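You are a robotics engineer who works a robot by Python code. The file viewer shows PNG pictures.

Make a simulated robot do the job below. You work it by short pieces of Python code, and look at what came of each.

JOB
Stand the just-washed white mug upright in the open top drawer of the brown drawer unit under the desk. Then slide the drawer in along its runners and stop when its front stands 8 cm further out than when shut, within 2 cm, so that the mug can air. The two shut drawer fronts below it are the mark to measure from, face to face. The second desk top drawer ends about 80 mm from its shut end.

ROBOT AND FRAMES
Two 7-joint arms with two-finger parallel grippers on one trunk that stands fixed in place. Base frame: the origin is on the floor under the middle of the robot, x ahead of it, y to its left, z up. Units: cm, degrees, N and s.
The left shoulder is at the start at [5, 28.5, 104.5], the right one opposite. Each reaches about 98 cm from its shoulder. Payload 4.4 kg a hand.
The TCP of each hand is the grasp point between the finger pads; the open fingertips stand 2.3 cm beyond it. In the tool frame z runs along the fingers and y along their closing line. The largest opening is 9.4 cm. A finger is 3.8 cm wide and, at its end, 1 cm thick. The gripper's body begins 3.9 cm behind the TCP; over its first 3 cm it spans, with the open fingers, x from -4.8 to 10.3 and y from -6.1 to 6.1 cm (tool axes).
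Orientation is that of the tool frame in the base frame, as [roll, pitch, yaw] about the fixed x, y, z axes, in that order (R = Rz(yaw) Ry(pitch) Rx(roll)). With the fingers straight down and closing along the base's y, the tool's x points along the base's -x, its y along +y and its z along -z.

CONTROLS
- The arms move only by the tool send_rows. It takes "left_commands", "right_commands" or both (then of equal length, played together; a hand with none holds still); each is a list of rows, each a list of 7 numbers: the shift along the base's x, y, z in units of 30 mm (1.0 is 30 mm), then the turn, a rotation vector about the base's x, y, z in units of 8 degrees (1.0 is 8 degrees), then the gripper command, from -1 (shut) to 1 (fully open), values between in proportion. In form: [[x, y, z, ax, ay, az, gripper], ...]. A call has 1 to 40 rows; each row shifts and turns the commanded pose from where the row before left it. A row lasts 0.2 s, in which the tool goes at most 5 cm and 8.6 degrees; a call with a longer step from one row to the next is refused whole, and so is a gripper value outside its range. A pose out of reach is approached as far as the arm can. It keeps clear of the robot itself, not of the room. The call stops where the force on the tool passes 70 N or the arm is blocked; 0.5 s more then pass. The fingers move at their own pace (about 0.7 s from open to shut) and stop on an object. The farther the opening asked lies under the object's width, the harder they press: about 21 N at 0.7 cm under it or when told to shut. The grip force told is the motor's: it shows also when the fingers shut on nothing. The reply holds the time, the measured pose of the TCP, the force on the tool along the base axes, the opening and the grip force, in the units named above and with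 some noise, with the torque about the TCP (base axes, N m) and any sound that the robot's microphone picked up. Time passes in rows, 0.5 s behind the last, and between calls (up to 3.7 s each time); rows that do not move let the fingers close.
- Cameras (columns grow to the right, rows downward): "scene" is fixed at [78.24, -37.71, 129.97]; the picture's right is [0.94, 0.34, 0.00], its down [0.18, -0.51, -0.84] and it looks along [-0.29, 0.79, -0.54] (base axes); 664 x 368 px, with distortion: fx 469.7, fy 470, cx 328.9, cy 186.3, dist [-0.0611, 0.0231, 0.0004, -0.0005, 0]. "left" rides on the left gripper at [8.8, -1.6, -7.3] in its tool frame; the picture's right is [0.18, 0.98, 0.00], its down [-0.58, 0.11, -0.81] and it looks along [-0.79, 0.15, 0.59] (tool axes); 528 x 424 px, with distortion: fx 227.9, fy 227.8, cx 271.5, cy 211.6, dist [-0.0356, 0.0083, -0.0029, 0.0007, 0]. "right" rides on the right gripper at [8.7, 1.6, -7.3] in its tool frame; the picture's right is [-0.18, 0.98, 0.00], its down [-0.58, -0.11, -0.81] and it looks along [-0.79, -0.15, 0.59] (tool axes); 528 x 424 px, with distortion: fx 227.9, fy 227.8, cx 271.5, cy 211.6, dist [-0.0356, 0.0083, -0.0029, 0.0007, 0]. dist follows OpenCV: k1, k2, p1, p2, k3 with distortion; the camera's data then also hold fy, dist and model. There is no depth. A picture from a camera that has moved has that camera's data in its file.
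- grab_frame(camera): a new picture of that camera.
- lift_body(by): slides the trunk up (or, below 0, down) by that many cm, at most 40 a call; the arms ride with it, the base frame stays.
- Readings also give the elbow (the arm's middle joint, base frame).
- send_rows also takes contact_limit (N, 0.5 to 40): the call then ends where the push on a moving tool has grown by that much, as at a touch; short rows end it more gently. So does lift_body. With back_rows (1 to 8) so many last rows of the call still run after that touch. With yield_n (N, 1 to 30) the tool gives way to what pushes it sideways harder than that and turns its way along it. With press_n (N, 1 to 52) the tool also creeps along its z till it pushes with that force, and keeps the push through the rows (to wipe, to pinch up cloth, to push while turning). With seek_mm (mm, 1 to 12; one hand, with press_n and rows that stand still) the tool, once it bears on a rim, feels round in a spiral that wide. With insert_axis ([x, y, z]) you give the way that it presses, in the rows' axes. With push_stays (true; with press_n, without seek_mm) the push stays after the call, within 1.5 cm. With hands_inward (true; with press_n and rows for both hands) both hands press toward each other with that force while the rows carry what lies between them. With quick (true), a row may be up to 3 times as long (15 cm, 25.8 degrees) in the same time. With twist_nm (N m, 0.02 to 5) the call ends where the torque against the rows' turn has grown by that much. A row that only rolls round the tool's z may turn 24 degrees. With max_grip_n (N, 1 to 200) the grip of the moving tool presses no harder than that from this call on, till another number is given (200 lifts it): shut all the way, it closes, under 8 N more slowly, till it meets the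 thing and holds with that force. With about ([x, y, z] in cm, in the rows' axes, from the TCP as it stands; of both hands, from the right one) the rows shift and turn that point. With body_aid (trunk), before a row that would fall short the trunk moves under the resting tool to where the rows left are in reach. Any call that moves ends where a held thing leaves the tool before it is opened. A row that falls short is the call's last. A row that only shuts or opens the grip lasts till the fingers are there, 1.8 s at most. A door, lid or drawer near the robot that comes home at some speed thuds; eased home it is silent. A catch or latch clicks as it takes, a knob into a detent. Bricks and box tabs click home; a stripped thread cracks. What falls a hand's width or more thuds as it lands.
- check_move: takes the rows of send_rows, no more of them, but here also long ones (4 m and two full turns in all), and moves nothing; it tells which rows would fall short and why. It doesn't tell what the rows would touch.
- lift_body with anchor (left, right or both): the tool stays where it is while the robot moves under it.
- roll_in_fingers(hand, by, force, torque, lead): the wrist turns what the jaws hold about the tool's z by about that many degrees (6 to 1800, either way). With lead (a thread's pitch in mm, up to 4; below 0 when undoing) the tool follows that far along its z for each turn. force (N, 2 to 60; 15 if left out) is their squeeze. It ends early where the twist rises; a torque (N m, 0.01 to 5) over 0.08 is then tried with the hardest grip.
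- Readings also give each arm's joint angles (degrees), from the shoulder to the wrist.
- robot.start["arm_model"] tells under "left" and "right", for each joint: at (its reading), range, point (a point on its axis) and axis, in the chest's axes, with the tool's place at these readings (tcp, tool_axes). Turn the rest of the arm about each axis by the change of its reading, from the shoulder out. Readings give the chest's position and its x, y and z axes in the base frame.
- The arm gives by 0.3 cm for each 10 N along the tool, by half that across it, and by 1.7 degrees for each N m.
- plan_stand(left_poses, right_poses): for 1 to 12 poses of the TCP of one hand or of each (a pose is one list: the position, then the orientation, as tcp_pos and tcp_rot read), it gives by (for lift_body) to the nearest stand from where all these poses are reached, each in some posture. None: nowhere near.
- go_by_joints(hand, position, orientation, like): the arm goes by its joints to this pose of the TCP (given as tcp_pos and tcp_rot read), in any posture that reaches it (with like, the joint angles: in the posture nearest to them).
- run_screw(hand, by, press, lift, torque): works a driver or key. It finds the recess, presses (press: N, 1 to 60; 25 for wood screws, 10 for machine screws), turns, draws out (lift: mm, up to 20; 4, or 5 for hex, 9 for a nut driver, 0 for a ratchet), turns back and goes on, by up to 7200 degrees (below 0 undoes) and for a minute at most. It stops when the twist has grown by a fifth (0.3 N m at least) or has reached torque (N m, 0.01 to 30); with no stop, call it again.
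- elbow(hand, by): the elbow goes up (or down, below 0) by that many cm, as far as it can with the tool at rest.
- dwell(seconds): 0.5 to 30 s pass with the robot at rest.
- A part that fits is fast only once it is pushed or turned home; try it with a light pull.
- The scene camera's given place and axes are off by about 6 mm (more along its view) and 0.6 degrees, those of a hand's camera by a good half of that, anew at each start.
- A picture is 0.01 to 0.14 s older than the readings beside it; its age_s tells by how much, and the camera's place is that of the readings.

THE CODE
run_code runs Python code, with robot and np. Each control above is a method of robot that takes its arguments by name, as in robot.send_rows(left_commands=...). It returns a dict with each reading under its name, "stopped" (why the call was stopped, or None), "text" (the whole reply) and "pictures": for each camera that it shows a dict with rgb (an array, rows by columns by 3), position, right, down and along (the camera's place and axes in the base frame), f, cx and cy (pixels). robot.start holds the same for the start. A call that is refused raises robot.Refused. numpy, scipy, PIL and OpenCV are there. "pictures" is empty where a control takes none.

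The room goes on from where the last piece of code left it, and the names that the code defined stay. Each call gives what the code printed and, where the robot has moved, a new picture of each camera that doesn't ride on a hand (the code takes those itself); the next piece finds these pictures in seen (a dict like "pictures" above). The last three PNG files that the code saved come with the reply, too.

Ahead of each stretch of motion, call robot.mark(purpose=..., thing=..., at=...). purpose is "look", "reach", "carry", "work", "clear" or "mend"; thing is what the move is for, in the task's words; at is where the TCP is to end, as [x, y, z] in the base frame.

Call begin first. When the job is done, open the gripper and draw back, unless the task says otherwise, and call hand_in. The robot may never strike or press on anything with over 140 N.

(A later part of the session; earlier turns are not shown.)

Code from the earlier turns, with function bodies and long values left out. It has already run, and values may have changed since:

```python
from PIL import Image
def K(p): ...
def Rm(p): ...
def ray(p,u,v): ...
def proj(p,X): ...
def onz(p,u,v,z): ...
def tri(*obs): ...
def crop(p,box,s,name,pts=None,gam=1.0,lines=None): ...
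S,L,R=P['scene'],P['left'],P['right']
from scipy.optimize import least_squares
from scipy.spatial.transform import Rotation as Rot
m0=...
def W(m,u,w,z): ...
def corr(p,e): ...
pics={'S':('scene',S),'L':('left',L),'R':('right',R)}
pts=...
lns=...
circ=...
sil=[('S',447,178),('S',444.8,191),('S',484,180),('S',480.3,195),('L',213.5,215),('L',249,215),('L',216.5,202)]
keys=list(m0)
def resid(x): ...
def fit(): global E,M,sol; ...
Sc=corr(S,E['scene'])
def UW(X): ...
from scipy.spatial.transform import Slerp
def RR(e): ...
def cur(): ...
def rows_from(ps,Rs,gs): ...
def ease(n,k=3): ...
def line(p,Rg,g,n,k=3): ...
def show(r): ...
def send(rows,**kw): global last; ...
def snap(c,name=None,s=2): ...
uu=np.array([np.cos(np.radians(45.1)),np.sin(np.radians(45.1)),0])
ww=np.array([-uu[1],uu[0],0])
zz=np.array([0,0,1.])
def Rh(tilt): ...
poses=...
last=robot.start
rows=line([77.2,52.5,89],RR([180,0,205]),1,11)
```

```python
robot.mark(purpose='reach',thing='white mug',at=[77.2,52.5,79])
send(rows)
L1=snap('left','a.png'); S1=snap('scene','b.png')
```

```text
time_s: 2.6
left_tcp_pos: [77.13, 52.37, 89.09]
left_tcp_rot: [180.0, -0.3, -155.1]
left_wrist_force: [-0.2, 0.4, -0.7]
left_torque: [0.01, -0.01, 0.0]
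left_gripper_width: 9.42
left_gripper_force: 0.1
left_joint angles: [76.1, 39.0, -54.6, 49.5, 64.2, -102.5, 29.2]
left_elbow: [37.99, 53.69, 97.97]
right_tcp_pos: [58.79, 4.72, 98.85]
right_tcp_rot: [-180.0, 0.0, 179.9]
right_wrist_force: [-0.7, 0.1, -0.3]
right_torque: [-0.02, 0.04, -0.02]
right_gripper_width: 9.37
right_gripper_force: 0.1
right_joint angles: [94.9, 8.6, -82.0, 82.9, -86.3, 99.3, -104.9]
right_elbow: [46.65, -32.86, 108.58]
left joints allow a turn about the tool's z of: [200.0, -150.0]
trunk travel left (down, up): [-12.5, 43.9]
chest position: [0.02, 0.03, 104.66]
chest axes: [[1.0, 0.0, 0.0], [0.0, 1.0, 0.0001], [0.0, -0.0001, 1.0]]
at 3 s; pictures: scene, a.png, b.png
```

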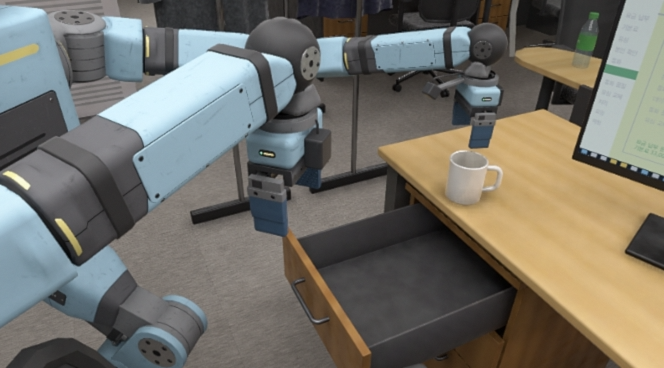

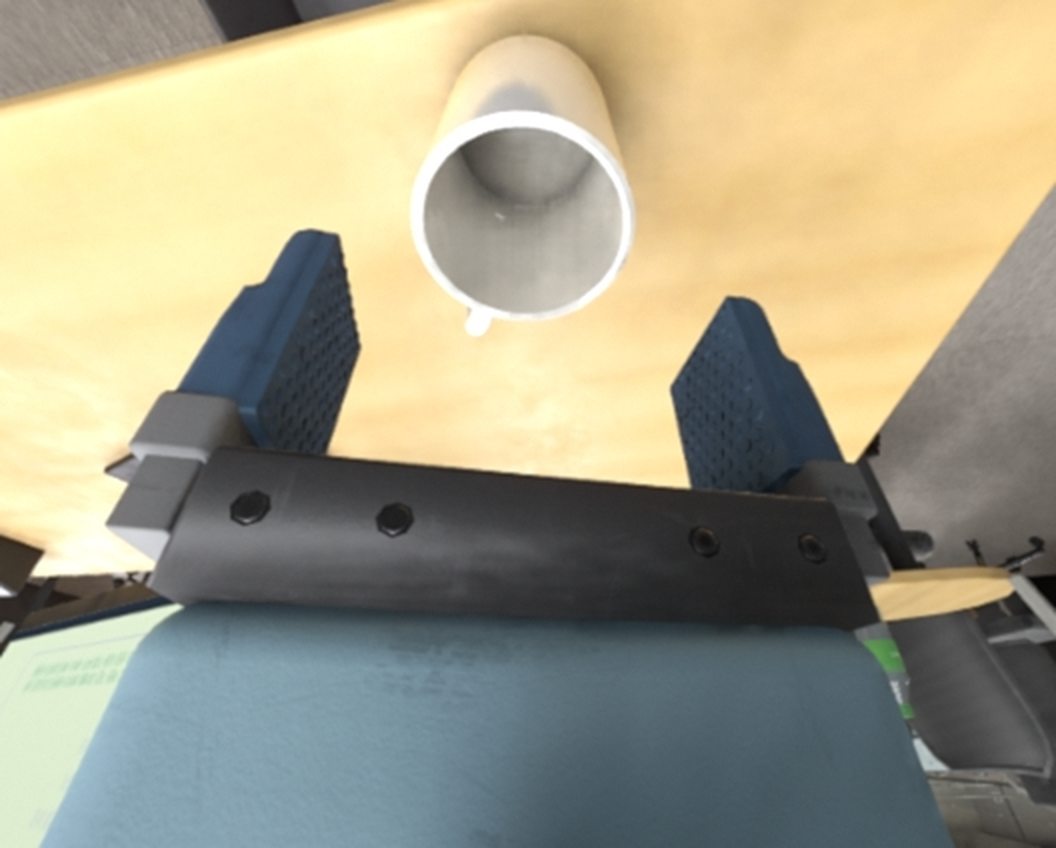

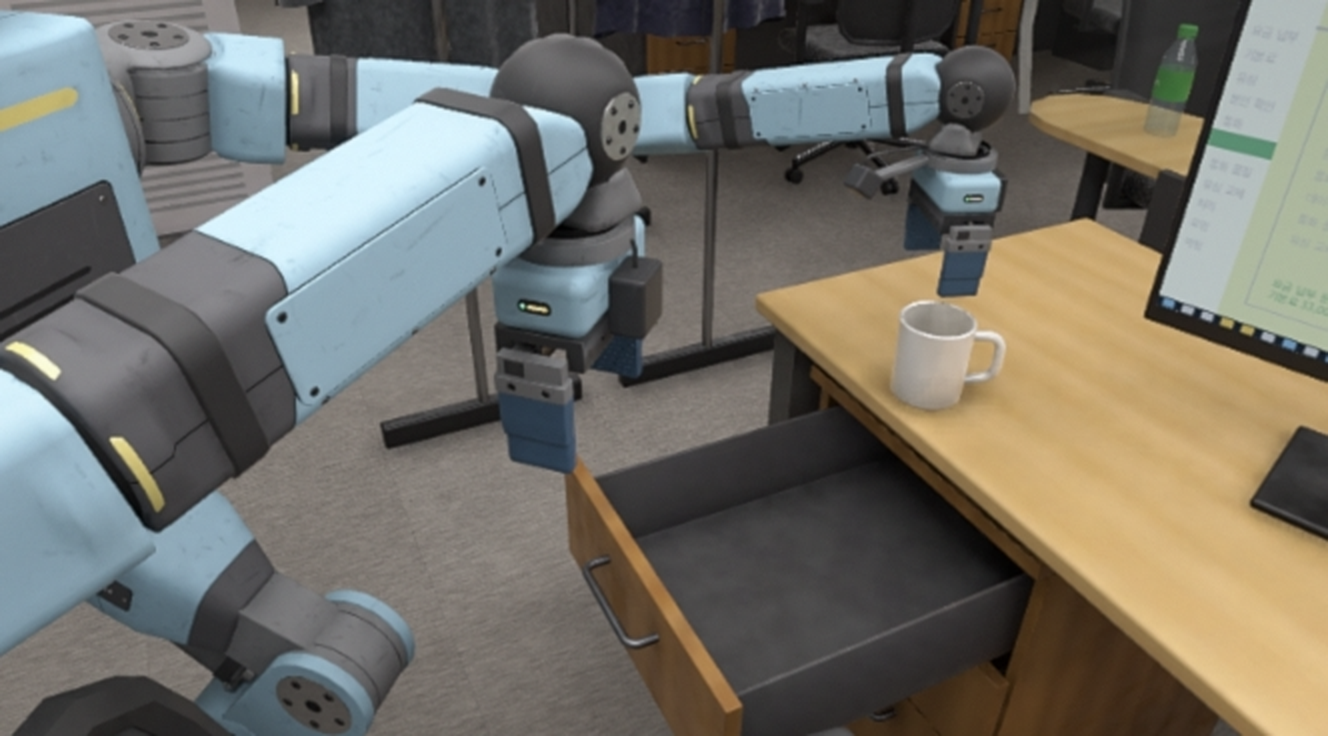

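```python
pics['L1']=('left',L1)
h=lambda a:(a+.5)/2-.5
circ+= [('L1','mh',h(u),h(v)) for u,v in [(411,213),(635,213),(521,111),(530,320),(441,142),(605,143),(605,288),(441,284)]]+[('L1','0',h(525),h(34))]
lns+=[('L1','ud,wn,zd','ud,wd,zd',h(0),h(109)),('L1','ud,wn,zd','ud,wd,zd',h(430),h(2)),('L1','ud,wd,zd','ud+40,wd,zd',h(1050),h(188)),('L1','ud,wd,zd','ud+40,wd,zd',h(880),h(428)),('S','ud,wd,zd','ud+40,wd,zd',h(1085),h(219))]
pts=[p for p in pts if p[1]!='uf+t,wf,zt']
fit()
L1c=corr(L1,E['left'])
a=np.linspace(0,2*np.pi,25)
ring=lambda z,r:np.c_[M['mx']+r*np.cos(a),M['my']+r*np.sin(a),np.full(25,z)]
p0,R0=cur()
tips=[p0+R0.apply([x,y,2.3]) for x in(-1.9,1.9) for y in(-4.7,4.7)]
crop(L1c,(140,0,400,220),5,'a.png',pts=np.vstack([ring(M['zd']+M['mh'],M['mr']),ring(M['zd'],M['mr']),tips]))
crop(corr(S1,E['scene']),(420,90,530,220),8,'b.png',pts=np.vstack([ring(M['zd']+M['mh'],M['mr']),ring(M['zd'],M['mr']),tips]))
d=onz(L1c,h(476),h(328),79.5)-[M['mx'],M['my'],0];print(d,np.degrees(np.arctan2(d[1],d[0])))
```

```text
{'th': '44.93±0.17', 'uf': '56.03±0.23', 't': '1.59±0.07', 'wn': '-39.52±0.25', 'wf': '-0.25±0.28', 'zt': '63.04±0.37', 'zb': '48.05±0.52', 'us': '90.17±0.35', 'z2': '47.73±0.51', 'ud': '87.19±0.21', 'zd': '72.10±0.32', 'wd': '10.09±0.25', 'zfl': '49.43±0.43', 'wi1': '-36.40±0.25', 'wi2': '-3.17±0.26', 'zs': '60.65±0.37', 'ui': '58.36±0.26', 'uh': '52.98±0.27', 'zh': '58.61±0.58', 'mx': '78.22±0.21', 'my': '52.94±0.23', 'mr': '4.03±0.04', 'mh': '9.18±0.13', 'zc': '64.02±0.46'}
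{'scene': array([ 0.48,  0.38, -0.56, -0.35,  0.34,  0.05]), 'left': array([ 0.55,  0.63,  0.16, -0.07, -0.15,  0.27]), 'right': array([-0.09, -0.15,  0.05, -0.05, -0.18, -0.04])}
[ 0.2  0.2  0.2 -0.4 -0.2  0.3  0.2 -0.1 -0.2  0.3  0.2 -0.5  0.1 -0.3
 -0.   0.7  0.   0.1  0.3 -0.2 -0.4  0.1  0.5  0.1 -0.1 -0.5 -0.1 -0.1
 -0.8 -0.8 -0.4  1.5 -1.  -0.2  1.2 -0.1  0.4 -0.2  0.3  1.2 -1.7  0.3
 -0.8 -0.1 -0.3  0.5 -0.2 -1.   0.2 -0.3  0.5 -0.3  0.5 -0.   0.8 -1.1
  0.  -0.  -0.5  0.8 -0.1 -0.1  0.4  0.6  0.2  0.5  0.2 -0.4  1.   0.8
  0.3  1.1 -0.9 -0.9 -0.8  0.3  0.6  0.2  0.   0.4  0.3  0.7 -0.   0.6
 -0.  -0.8 -0.7 -0.7 -1.1 -0.9 -3.5 -1.5  0.8  0.6 -0.9 -0.6  0.6  0.1
  1.6  1.8  0.4 -0.2 -0.4  0.7 -0.2 -0.4  0.1 -0.1 -0.5 -0.1]
[ 6.53937261  1.34662051 79.5       ] 11.635979858515112
at 3 s; pictures: a.png, b.png
```

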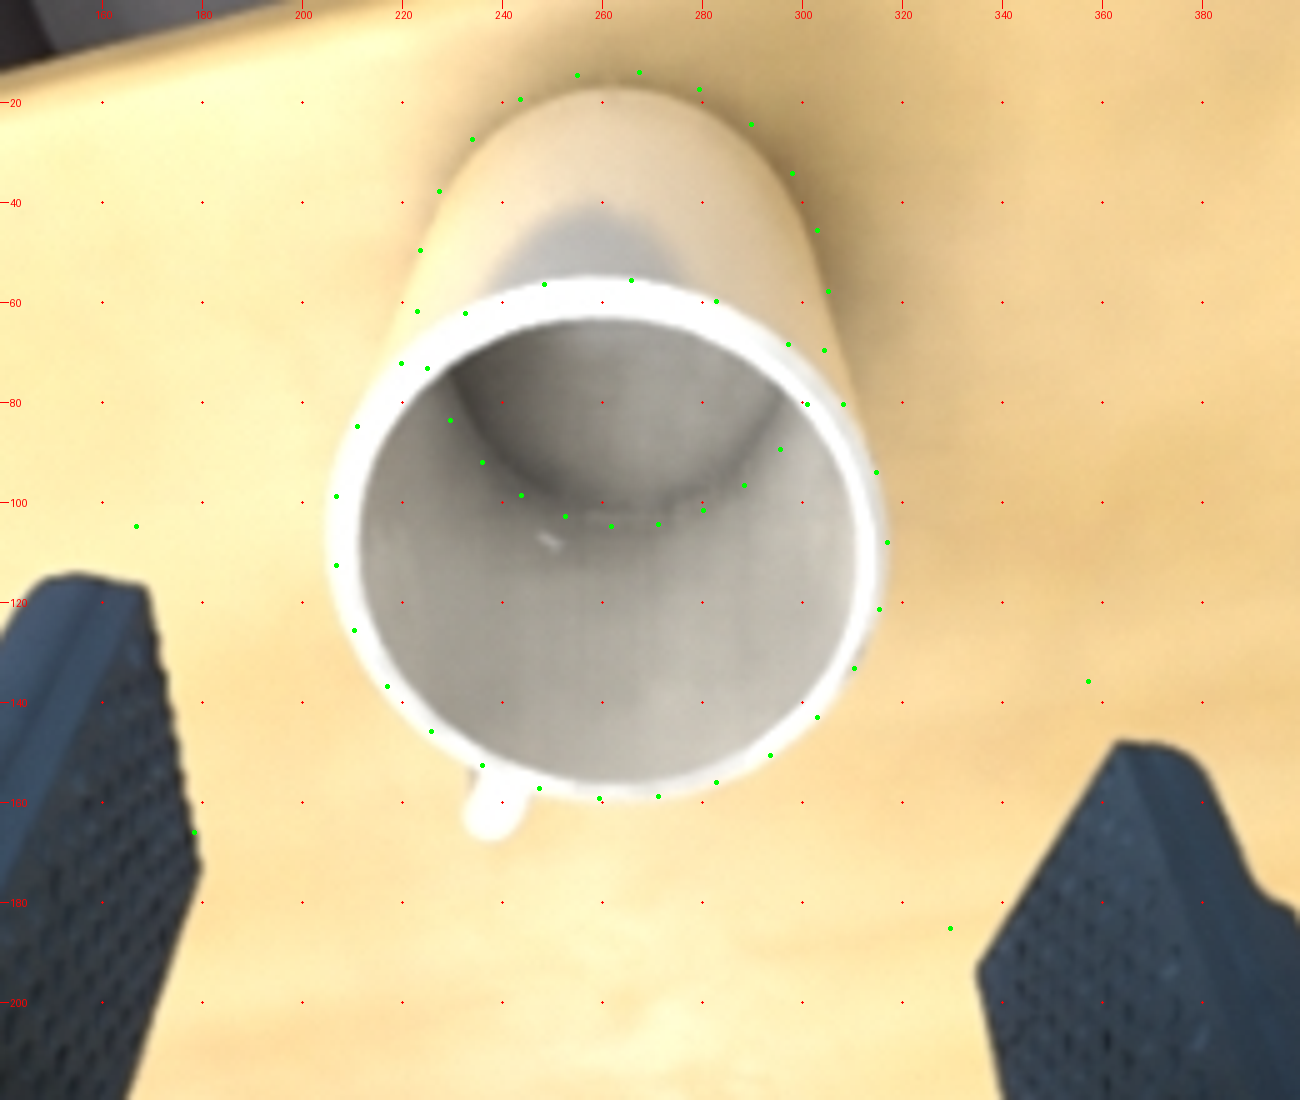

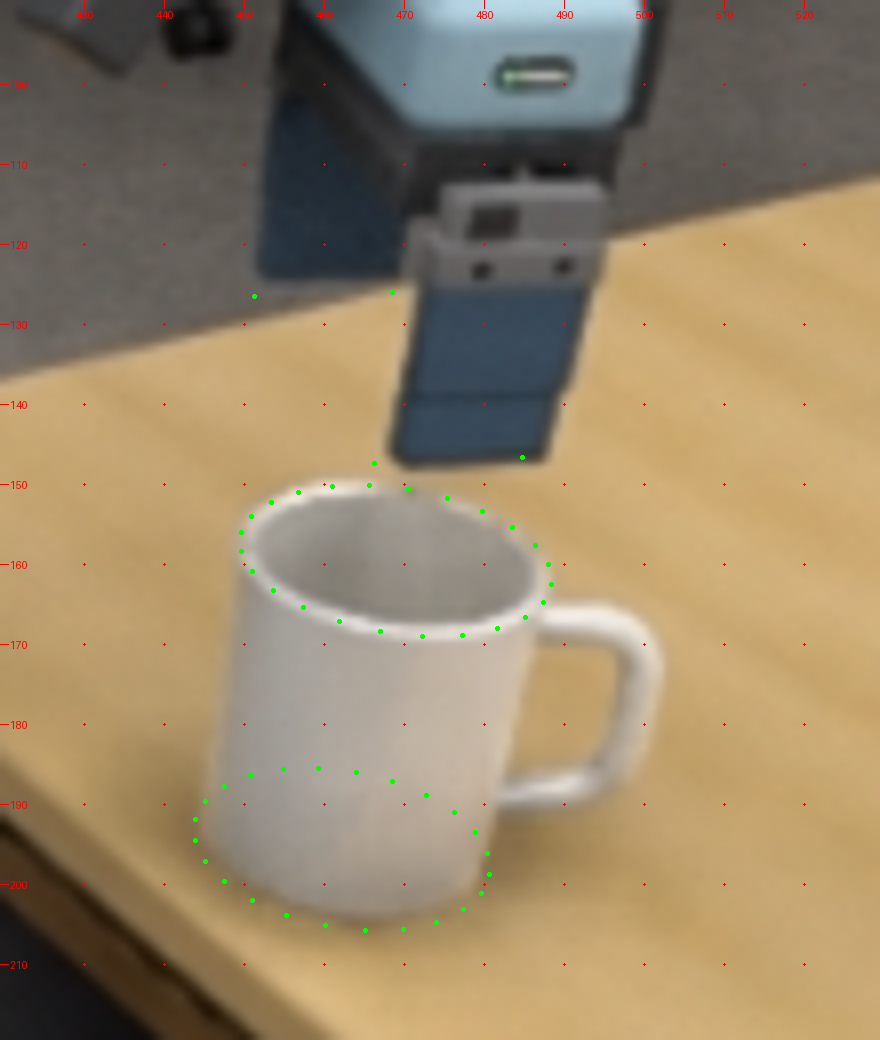

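```python
m0.update(fa=1.8,fb=2.2,tp=0.3); keys=list(m0)
TL1=cur(); TR0=(np.array(robot.start['right_tcp_pos']),RR(robot.start['right_tcp_rot']))
fing=[('L1',TL1,'fa,-4.71,fb',169.5,116.5),('L1',TL1,'-fa,-4.71,fb',179.7,173),('L1',TL1,'fa,4.71,fb',363,147.5),('L1',TL1,'-fa,4.71,fb',334.5,193.5),
('S',TL1,'1.85,-5.7,2.3',468,148),('S',TL1,'-1.85,-5.7,2.3',487.7,147.2),('S',TL1,'1.85,4.71,2.3',451.5,124.7),
('R',TR0,'fa,4.69,fb',368.5,133.5),('R',TR0,'-fa,4.69,fb',358.7,188),('R',TR0,'fa,-4.69,fb',h(341),h(331)),('R',TR0,'-fa,-4.69,fb',h(402),h(416))]
def resid(x):
    m=dict(zip(keys,x)); E={c:x[len(keys)+6*i:len(keys)+6*i+6] for i,c in enumerate(['scene','left','right'])}
    C={k:corr(p,E[c]) for k,(c,p) in pics.items()}; r=[]
    ev=lambda s:W(m,*eval(s,{},m))
    for k,T,s,u,v in fing: r+=list((proj(C[k],T[0]+T[1].apply(eval(s,{},m)))[0]-[u,v])*(1 if k=='S' else .5))
    r+=[(m['fa']-1.8)*7,(m['fb']-2.25)*7]
    for k,s,u,v in pts: r+=list(proj(C[k],ev(s))[0]-[u,v])
    for k,a,b,u,v in lns:
        o,d=ray(C[k],u,v); n=np.cross(ev(a)-o,ev(b)-o); r.append(C[k]['f']*n@d/np.linalg.norm(n)*(.5 if 'zd' in a else 1))
    for k,hh,u,v in circ:
        z=m['zd']+eval(hh,{},m); X=onz(C[k],u,v,z); r.append((np.hypot(X[0]-m['mx'],X[1]-m['my'])-m['mr']+(m['tp'] if hh=='0' else 0))*.7*C[k]['f']/np.linalg.norm(X-C[k]['position']))
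    for k,u,v in sil:
        o,d=ray(C[k],u,v); dd=d[:2]/np.linalg.norm(d[:2]); q=np.array([m['mx'],m['my']])-o[:2]
        z=o[2]+d[2]*(q@dd)/np.linalg.norm(d[:2])
        r.append((abs(dd[0]*q[1]-dd[1]*q[0])-m['mr']+m['tp']*(1-(z-m['zd'])/m['mh']))*C[k]['f']/np.linalg.norm([*q,o[2]-78]))
    for c,(a,b) in zip(E,[(.45,.4),(.25,.25),(.25,.25)]): r+=list(.7*E[c][:3]/a)+list(.7*E[c][3:]/b)
    return np.array(r)
fit()
print('mug in tool',TL1[1].inv().apply(np.array([M['mx'],M['my'],M['zd']+M['mh']])-TL1[0]))
```

```text
{'th': '45.04±0.16', 'uf': '56.08±0.11', 't': '1.58±0.07', 'wn': '-39.52±0.12', 'wf': '-0.39±0.18', 'zt': '62.84±0.21', 'zb': '47.83±0.36', 'us': '90.12±0.28', 'z2': '47.38±0.40', 'ud': '87.08±0.13', 'zd': '71.67±0.16', 'wd': '10.02±0.14', 'zfl': '49.19±0.27', 'wi1': '-36.45±0.13', 'wi2': '-3.34±0.16', 'zs': '60.37±0.21', 'ui': '58.40±0.16', 'uh': '53.02±0.16', 'zh': '58.44±0.47', 'mx': '78.20±0.07', 'my': '52.66±0.07', 'mr': '4.06±0.04', 'mh': '9.29±0.14', 'zc': '63.65±0.34', 'fa': '1.80±0.03', 'fb': '2.12±0.11', 'tp': '0.49±0.10'}
{'scene': array([ 0.82,  0.45, -0.12, -0.51,  0.19,  0.1 ]), 'left': array([ 0.3 ,  0.18,  0.28, -0.24,  0.05,  0.12]), 'right': array([ 0.05, -0.5 ,  0.75,  0.05, -0.11, -0.09])}
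[-0.1  0.   0.1  0.1 -0.2 -0.1 -0.  -0.4  0.6 -0.1 -0.8  0.   0.3 -0.1
 -0.1  0.3 -0.   0.4  0.2 -0.6  0.3 -0.2 -0.  -0.9  0.2  0.2  0.2 -0.5
 -0.1  0.2  0.2  0.  -0.2  0.4  0.1 -0.5  0.  -0.3 -0.2  0.5  0.   0.2
  0.3 -0.2 -0.2  0.1  0.7  0.1 -0.1 -0.5 -0.1 -0.1 -1.4 -0.8 -0.2  1.3
 -1.  -0.3  1.3 -0.1  0.2 -0.   0.4  0.9 -0.6  0.1 -0.4 -0.2 -0.   0.6
 -0.1 -1.1  0.2 -0.2  0.3 -0.2  0.4  0.2  0.6 -1.4 -0.  -0.  -0.3  0.5
 -0.1  0.1  0.3  0.5  0.1  0.5 -0.  -0.5  1.   0.3  0.3  0.6 -1.  -0.9
 -0.4  0.4  0.1 -0.2 -0.5  0.1 -0.2  0.3 -0.4  0.2  1.1  0.2  1.1  0.2
  0.6 -0.5 -1.2 -0.3  1.3  0.7 -0.2 -0.9  0.3  0.2  0.8  0.5  0.8 -0.7
  0.1  0.3  0.1 -1.4  2.1  0.1 -0.3 -0.2]
mug in tool [-1.13400721 -0.19156816  8.12404196]
at 3 s; pictures: none, as the robot has not moved
```

```python
p0,R0=cur(); G=np.array([78.2,52.7,78.5]); n=7
s=ease(n,2.5); sx=np.clip(s*2.2,0,1)
ps=[np.r_[p0[:2]+(G[:2]-p0[:2])*a,p0[2]+(G[2]-p0[2])*b] for a,b in zip(sx,s)]
Rs=Slerp([0,1],Rot.concatenate([R0,RR([180,0,202])]))(sx)
rows=rows_from(ps,Rs,[1]*(n+1))+[[0,0,0,0,0,0,1],[0,0,0,0,0,0,-1],[0,0,0,0,0,0,-1]]
robot.mark(purpose='reach',thing='white mug',at=G.tolist())
send(rows)
L2=snap('left','a.png'); S2=snap('scene'); crop(S2,(400,70,540,220),6,'b.png')
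```

```text
time_s: 5.0
left_tcp_pos: [78.32, 52.68, 78.46]
left_tcp_rot: [179.9, 0.3, -157.8]
left_wrist_force: [-0.1, -0.2, -0.2]
left_mean force: [-0.19, -0.09, 0.13]
left_torque: [0.06, 0.0, -0.02]
left_gripper_width: 7.95
left_gripper_force: 21.3
left_joint angles: [70.4, 36.2, -56.7, 42.9, 63.5, -92.1, 23.8]
left_elbow: [38.41, 51.91, 93.94]
right_tcp_pos: [58.79, 4.73, 98.84]
right_tcp_rot: [-180.0, 0.0, 179.9]
right_wrist_force: [0.1, 0.1, -0.1]
right_mean force: [0.25, 0.16, 0.11]
right_torque: [0.0, 0.03, -0.03]
right_gripper_width: 9.37
right_gripper_force: 0.0
right_joint angles: [94.9, 8.6, -82.0, 82.9, -86.2, 99.3, -104.9]
right_elbow: [46.61, -32.8, 108.21]
left joints allow a turn about the tool's z of: [190.0, -150.0]
trunk travel left (down, up): [-12.5, 43.9]
chest position: [0.02, 0.04, 104.63]
chest axes: [[1.0, 0.0, 0.0], [0.0, 1.0, 0.0], [0.0, 0.0, 1.0]]
at 5 s; pictures: scene, a.png, b.png
```

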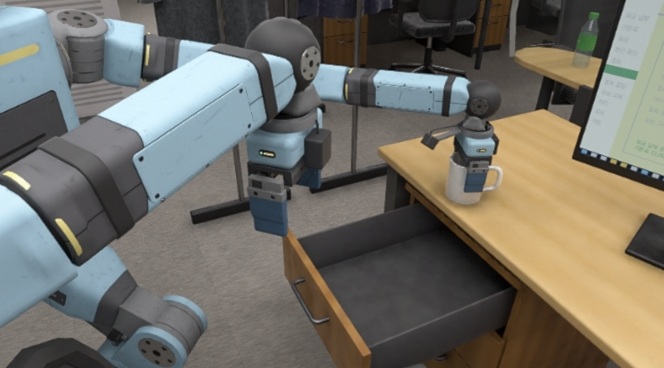

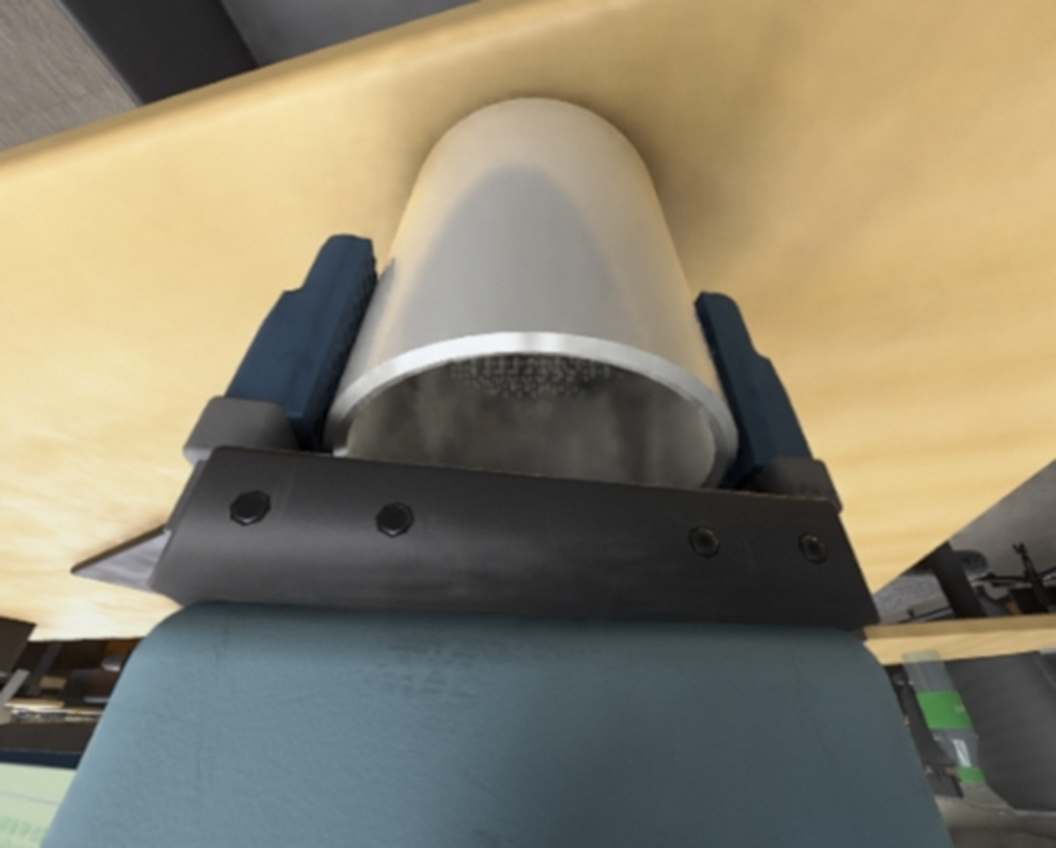

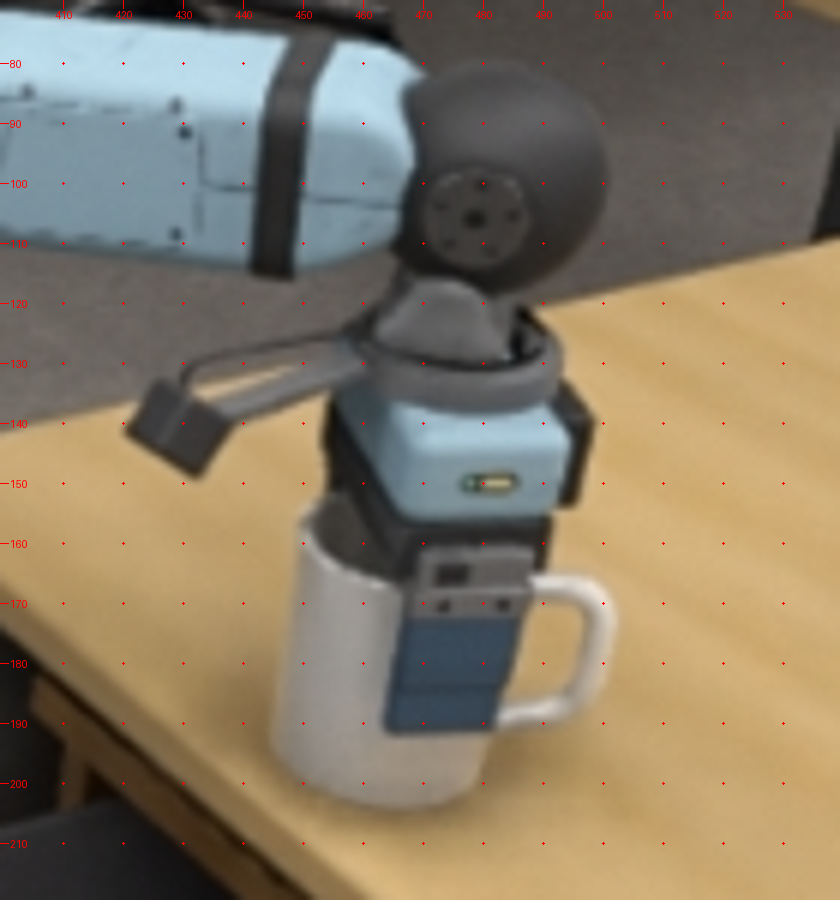

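```python
def bez(ctrl,n,k=3):
    from scipy.interpolate import BSpline
    c=np.array(ctrl,float); d=2; t=np.r_[[0]*d,np.linspace(0,1,len(c)-d+1),[1]*d]
    Q=BSpline(t,c,d)(np.linspace(0,1,600)); l=np.r_[0,np.cumsum(np.linalg.norm(np.diff(Q,axis=0),axis=1))]
    s=np.clip(ease(n,k),0,1); return np.array([np.interp(s*l[-1],l,Q[:,i]) for i in range(3)]).T,s
sm=lambda s,a,b:(lambda t:t*t*(3-2*t))(np.clip((s-a)/(b-a),0,1))
p0,R0=cur(); D=W(M,68.5,-20,58.0); n=22
ps,s=bez([p0,p0+[0,0,5],W(M,79,-19,83.5),W(M,68.5,-20,80),D],n,4)
Rs=Slerp([0,1],Rot.concatenate([R0,RR([180,0,135])]))(sm(s,.06,.92))
rows=rows_from(ps,Rs,[-1]*(n+1))
print([tuple(UW(p)[[0,2]].round(1).tolist()) for p in ps]); print(np.abs(np.array(rows)).max(0))
c=robot.check_move(left_commands=rows)['text']; print(c)
if 'every row is in reach' in c:
    robot.mark(purpose='carry',thing='white mug',at=W(M,68.5,-20,56).tolist())
    send(rows)
    L3=snap('left','a.png'); S3=snap('scene'); crop(S3,(270,160,530,368),5,'b.png',gam=.8)
```

```text
[(92.6, 78.5), (92.6, 78.8), (92.5, 79.8), (91.9, 81.3), (90.1, 82.7), (87.6, 83.4), (85.0, 83.5), (82.4, 83.4), (79.8, 83.1), (77.2, 82.7), (74.7, 82.0), (72.4, 80.9), (71.0, 78.7), (70.1, 76.2), (69.6, 73.7), (69.2, 71.1), (68.9, 68.5), (68.7, 65.8), (68.6, 63.2), (68.5, 61.0), (68.5, 59.3), (68.5, 58.3), (68.5, 58.0)]
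[5.76010897e-01 6.57487361e-01 8.72160736e-01 4.95575971e-04
 4.01591000e-03 8.11430966e-01 1.00000000e+00]
every row is in reach
time_s: 9.9
left_tcp_pos: [62.59, 34.46, 58.05]
left_tcp_rot: [180.0, 0.0, 135.1]
left_wrist_force: [0.4, -0.8, -2.7]
left_torque: [-0.01, -0.04, 0.0]
left_gripper_width: 7.95
left_gripper_force: 20.8
left_joint angles: [48.3, 42.2, -67.7, 80.2, 61.7, -77.9, -9.8]
left_elbow: [29.69, 55.24, 83.38]
right_tcp_pos: [58.81, 4.74, 98.82]
right_tcp_rot: [-180.0, 0.0, 179.9]
right_wrist_force: [-0.3, -0.1, 0.7]
right_torque: [0.0, 0.0, -0.01]
right_gripper_width: 9.37
right_gripper_force: 0.1
right_joint angles: [94.9, 8.6, -82.0, 82.9, -86.2, 99.3, -104.9]
right_elbow: [46.61, -32.8, 108.21]
left joints allow a turn about the tool's z of: [160.0, -220.0]
trunk travel left (down, up): [-12.5, 43.9]
chest position: [0.04, 0.05, 104.64]
chest axes: [[1.0, 0.0, -0.0003], [0.0, 1.0, -0.0002], [0.0003, 0.0002, 1.0]]
at 10 s; pictures: scene, a.png, b.png
```

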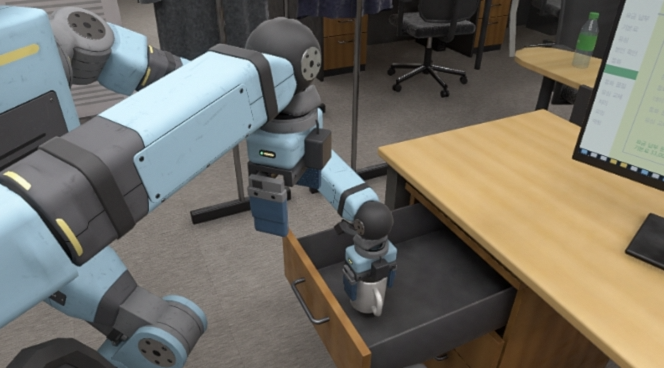

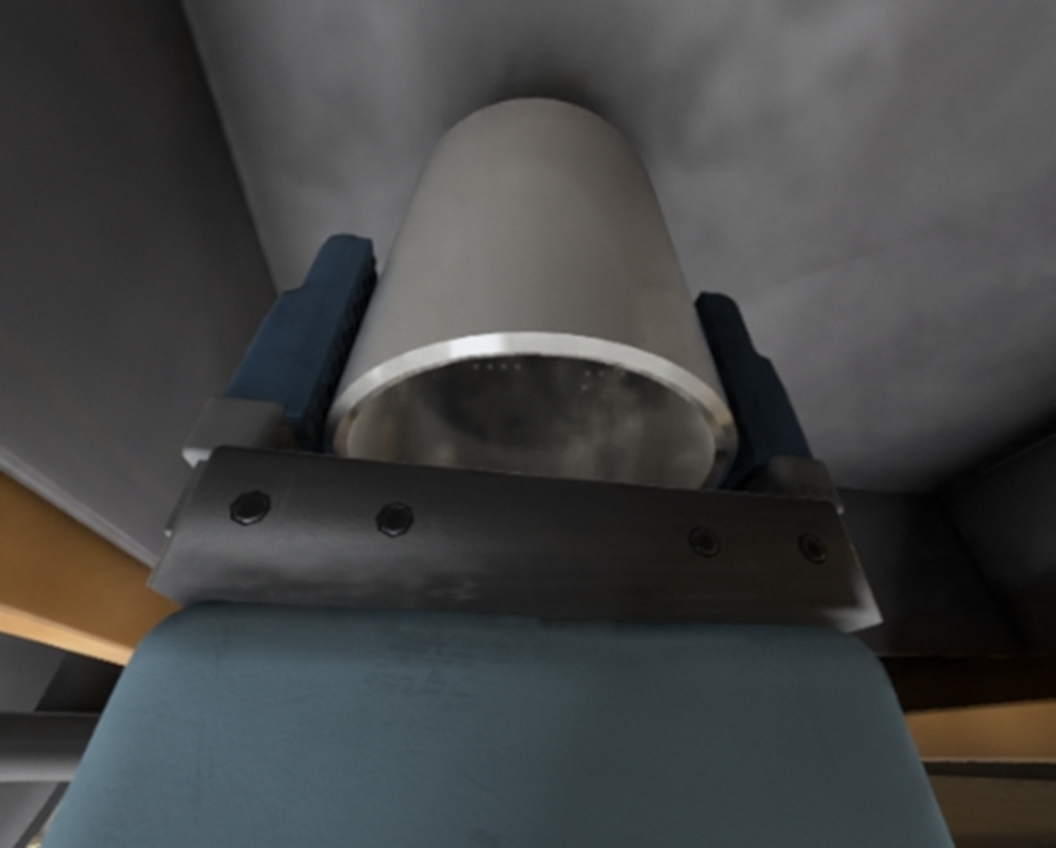

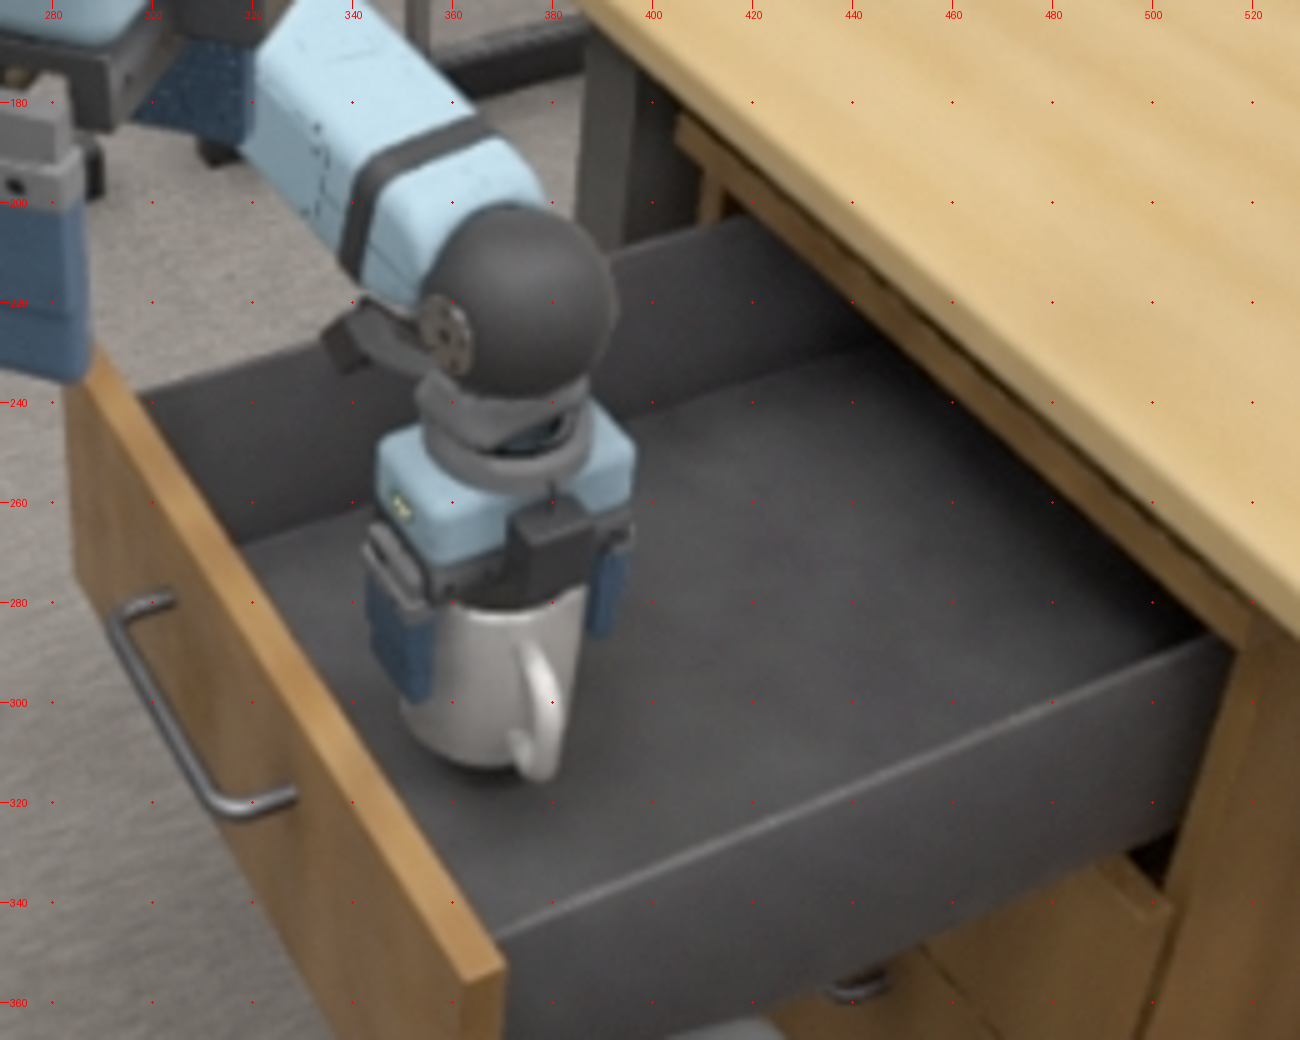

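```python
robot.mark(purpose='carry',thing='white mug',at=W(M,68.5,-20,56).tolist())
send([[0,0,-.13,0,0,0,-1]]*3+[[0,0,-.07,0,0,0,-1]]*12,contact_limit=4)
```

```text
time_s: 12.2
left_tcp_pos: [62.56, 34.41, 55.97]
left_tcp_rot: [-180.0, -0.1, 134.6]
left_wrist_force: [-0.9, 0.1, -1.6]
left_torque: [0.02, 0.02, 0.01]
left_gripper_width: 7.95
left_gripper_force: 21.2
left_joint angles: [47.3, 41.1, -68.0, 77.9, 61.0, -76.1, -11.1]
left_elbow: [29.67, 54.71, 82.82]
right_tcp_pos: [58.8, 4.73, 98.83]
right_tcp_rot: [-180.0, 0.0, 179.9]
right_wrist_force: [0.6, -0.3, -0.2]
right_torque: [0.01, -0.02, 0.02]
right_gripper_width: 9.37
right_gripper_force: 0.0
right_joint angles: [94.9, 8.6, -82.0, 82.9, -86.2, 99.3, -104.9]
right_elbow: [46.61, -32.8, 108.21]
left joints allow a turn about the tool's z of: [160.0, -220.0]
trunk travel left (down, up): [-12.6, 43.8]
chest position: [0.03, 0.05, 104.64]
chest axes: [[1.0, 0.0, -0.0002], [0.0, 1.0, -0.0001], [0.0002, 0.0001, 1.0]]
stopped in row 9 (left hand): the force on the tool changed by as much as was asked; the commanded pose now lies on the row's line, as far along as the tool got
at 12 s; pictures: scene
```

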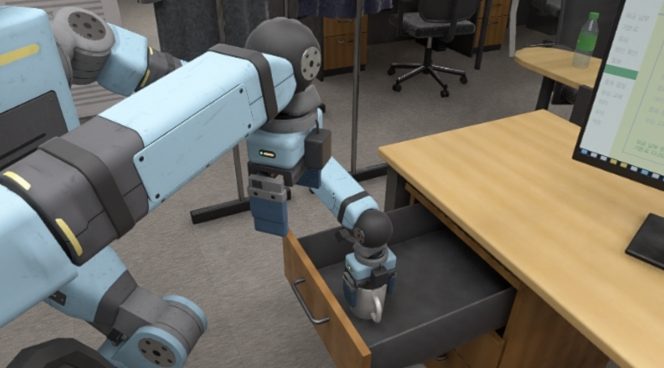

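```python
Sc=corr(S,E['scene'])
def onu(p,u,v,U):
    o,d=ray(p,u,v); t=(U-UW(o)[0])/(d@uu); return UW(o+t*d)
print('posts',onu(Sc,304,279.3,M['uf']),onu(Sc,328,318,M['uf']))
a_=np.radians(M['th']); uu=np.array([np.cos(a_),np.sin(a_),0]); ww=np.array([-uu[1],uu[0],0])
p0,R0=cur(); RH=Rh(22); zt=RH.apply([0,0,1]); bar=W(M,53.0,-20,58.2); pre=bar-zt*6
n=20
ps,s=bez([p0,p0+[0,0,12],W(M,58,-20,71),W(M,46.5,-20,68),pre],n,3)
Rs=Slerp([0,1],Rot.concatenate([R0,RH]))(np.clip(np.r_[np.zeros(5),ease(n-5,3)],0,1))
go=-0.2
gs=1+(go-1)*sm(s,.25,.6)
rows=rows_from(ps,Rs,gs)
print([tuple(UW(p)[[0,2]].round(1).tolist()) for p in ps]); print(np.abs(np.array(rows)).max(0))
print(robot.check_move(left_commands=rows+[[*(zt*5/3).tolist(),0,0,0,go],[*(uu*26/3).tolist(),0,0,0,go]])['text'])
```

```text
posts [ 56.01 -13.96  58.22] [ 56.02 -25.96  58.35]
[(68.6, 56.0), (68.6, 56.3), (68.6, 57.5), (68.5, 59.3), (68.2, 61.6), (67.8, 63.7), (67.0, 65.9), (65.9, 67.8), (64.2, 69.2), (62.0, 69.8), (59.8, 70.2), (57.6, 70.2), (55.3, 70.1), (53.1, 69.7), (51.0, 69.1), (49.2, 67.8), (47.9, 66.0), (47.4, 63.8), (47.3, 61.9), (47.4, 60.8), (47.4, 60.4)]
[0.52402789 0.52982592 0.74137526 0.49863847 0.50308836 0.00340698
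 1.        ]
every row is in reach
at 12 s; pictures: scene
```

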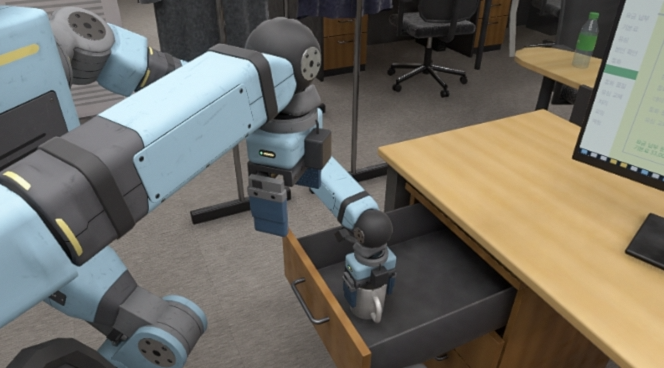

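```python
ps,s=bez([p0,p0+[0,0,3],p0+[0,0,13],W(M,58,-20,71),W(M,46.5,-20,68),pre],n,3)
rows=rows_from(ps,Rs,gs)
robot.mark(purpose='clear',thing='white mug',at=p0.tolist())
r=robot.send_rows(left_commands=[[0,0,0,0,0,0,1]]); print(r['left_gripper_width'])
if r['left_gripper_width']>9.2:
    robot.mark(purpose='reach',thing='top drawer handle',at=(bar-zt*1.1).tolist())
    send(rows)
    L4=snap('left','a.png'); S4=snap('scene'); crop(S4,(200,190,530,368),4,'b.png',gam=.8)
```

```text
9.42
time_s: 17.3
left_tcp_pos: [47.69, 19.34, 60.63]
left_tcp_rot: [112.0, 0.2, 134.8]
left_wrist_force: [0.4, 0.0, 0.6]
left_torque: [0.01, -0.01, -0.02]
left_gripper_width: 3.69
left_gripper_force: 0.0
left_joint angles: [72.0, 18.1, -129.5, 104.5, 23.7, -115.2, 62.4]
left_elbow: [43.14, 39.97, 90.83]
right_tcp_pos: [58.79, 4.71, 98.82]
right_tcp_rot: [-180.0, 0.0, 179.9]
right_wrist_force: [-0.1, 0.3, -0.2]
right_torque: [0.0, -0.03, 0.02]
right_gripper_width: 9.37
right_gripper_force: 0.1
right_joint angles: [94.9, 8.6, -82.0, 82.9, -86.3, 99.3, -104.9]
right_elbow: [46.61, -32.8, 108.21]
left joints allow a turn about the tool's z of: [250.0, -110.0]
trunk travel left (down, up): [-12.6, 43.8]
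chest position: [0.03, 0.03, 104.64]
chest axes: [[1.0, 0.0, -0.0001], [0.0, 1.0, 0.0001], [0.0001, -0.0001, 1.0]]
at 17 s; pictures: scene, a.png, b.png
```

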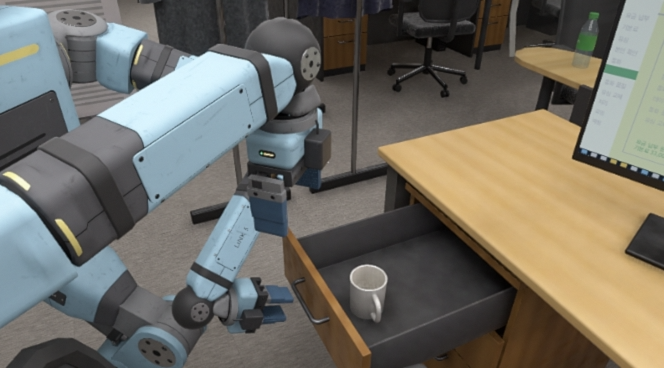

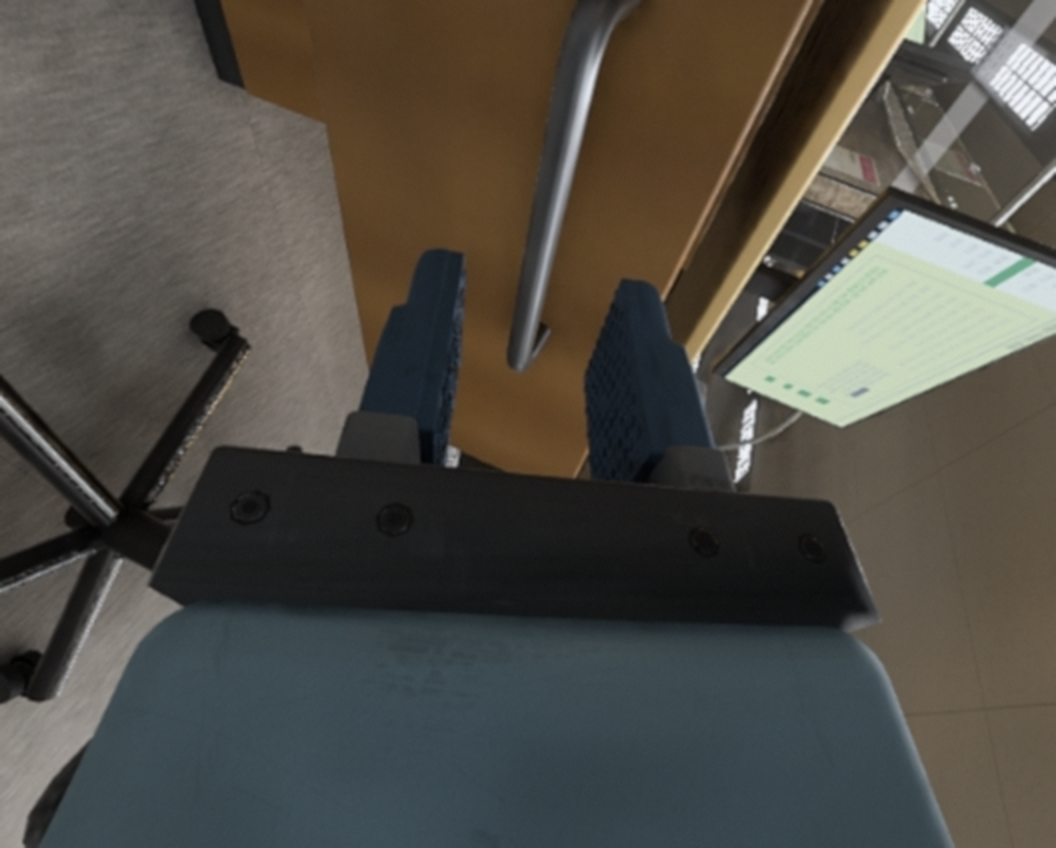

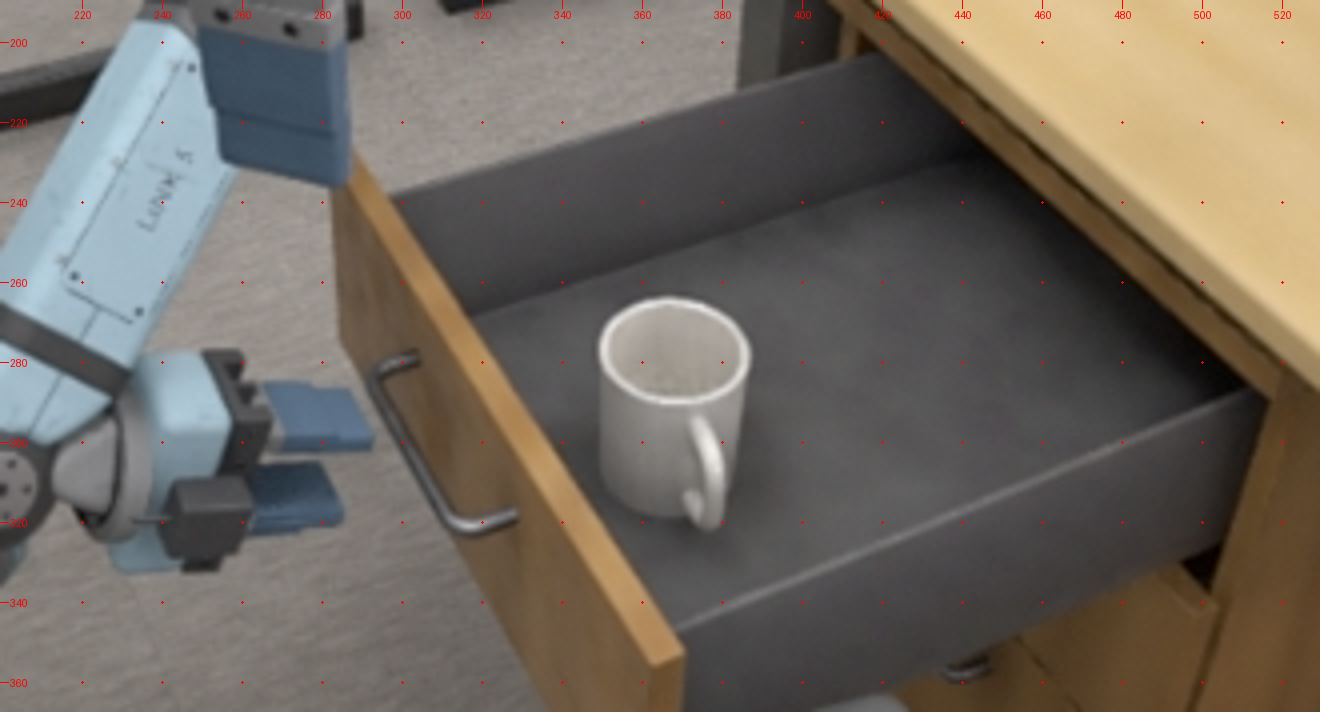

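```python
pics['L4']=('left',L4)
lns+=[('L4','uh,wn,zh','uh,wf,zh',h(u),h(v)) for u,v in [(570,100),(551,200),(532,300)]]
lns+=[('L4','uf,wn,zb','uf,wf,zb',h(327),h(130)),('L4','uf,wn,zb','uf,wf,zb',h(365),h(355)),('L4','uf,wn,zt','uf,wf,zt',h(810),h(0)),('L4','uf,wn,zt','uf,wf,zt',h(712),h(200))]
fit()
print('open',M['us']-M['uf'])
p0,R0=cur(); print('bar in tool',R0.inv().apply(W(M,M['uh'],-20,M['zh'])-p0))
B=lambda u,z0,z1:[W(M,u,M['wn'],z0),W(M,u,M['wf'],z0),W(M,u,M['wf'],z1),W(M,u,M['wn'],z1),W(M,u,M['wn'],z0)]
ls=[B(M['uf'],M['zb'],M['zt']),B(M['us'],5,M['z2']),[W(M,M['uh'],-14,M['zh']),W(M,M['uh'],-26,M['zh'])]]
crop(corr(L4,E['left']),(80,0,440,250),4,'a.png',lines=ls,gam=.7)
crop(corr(S4,E['scene']),(270,190,530,368),5,'b.png',lines=ls,gam=.7)
```

```text
{'th': '45.00±0.15', 'uf': '56.05±0.11', 't': '1.57±0.07', 'wn': '-39.51±0.12', 'wf': '-0.44±0.16', 'zt': '63.02±0.07', 'zb': '48.09±0.12', 'us': '89.97±0.24', 'z2': '47.58±0.33', 'ud': '87.05±0.13', 'zd': '71.72±0.15', 'wd': '9.97±0.13', 'zfl': '49.36±0.19', 'wi1': '-36.45±0.13', 'wi2': '-3.37±0.15', 'zs': '60.52±0.14', 'ui': '58.36±0.16', 'uh': '53.00±0.16', 'zh': '58.60±0.07', 'mx': '78.19±0.07', 'my': '52.63±0.06', 'mr': '4.05±0.04', 'mh': '9.29±0.14', 'zc': '63.82±0.29', 'fa': '1.80±0.03', 'fb': '2.11±0.11', 'tp': '0.48±0.10'}
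{'scene': array([ 0.85,  0.43, -0.  , -0.47,  0.19,  0.19]), 'left': array([ 0.32,  0.18,  0.26, -0.27, -0.04,  0.05]), 'right': array([ 0.05, -0.5 ,  0.74,  0.03, -0.12, -0.07])}
[ 0.   0.   0.2  0.1 -0.2 -0.1  0.  -0.4  0.6  0.  -0.8  0.1  0.3  0.
 -0.1  0.3 -0.   0.4  0.2 -0.6  0.3 -0.2 -0.  -1.   0.2  0.1  0.1 -0.6
 -0.1  0.1  0.1  0.1 -0.3  0.5  0.1 -0.5  0.  -0.2 -0.2  0.5  0.   0.1
  0.3 -0.2 -0.3  0.   0.6  0.1 -0.2 -0.5 -0.2 -0.1 -1.4 -0.6 -0.2  1.6
 -0.9 -0.3  1.4 -0.1  0.2 -0.1  0.4  0.9 -0.6  0.1 -0.4 -0.2  0.   0.6
 -0.2 -1.   0.2 -0.2  0.2 -0.2  0.4  0.3  0.5 -1.5  0.  -0.  -0.4  0.5
 -0.   0.2  0.3  0.6  0.2  0.5 -0.7  0.   0.8  0.3 -0.4  0.   0.1 -0.
 -0.5  1.   0.4  0.3  0.7 -1.1 -0.9 -0.4  0.4  0.1 -0.2 -0.5  0.2 -0.2
  0.3 -0.3  0.2  1.   0.2  1.1  0.1  0.5 -0.4 -1.3 -0.2  1.3  0.7 -0.
 -0.8  0.3  0.3  0.9  0.5  0.7 -0.7 -0.1  0.1  0.1 -1.4  2.1  0.1 -0.3
 -0.2]
open 33.92789742381779
bar in tool [0.07354636 0.22226764 5.95733986]
at 17 s; pictures: a.png, b.png
```

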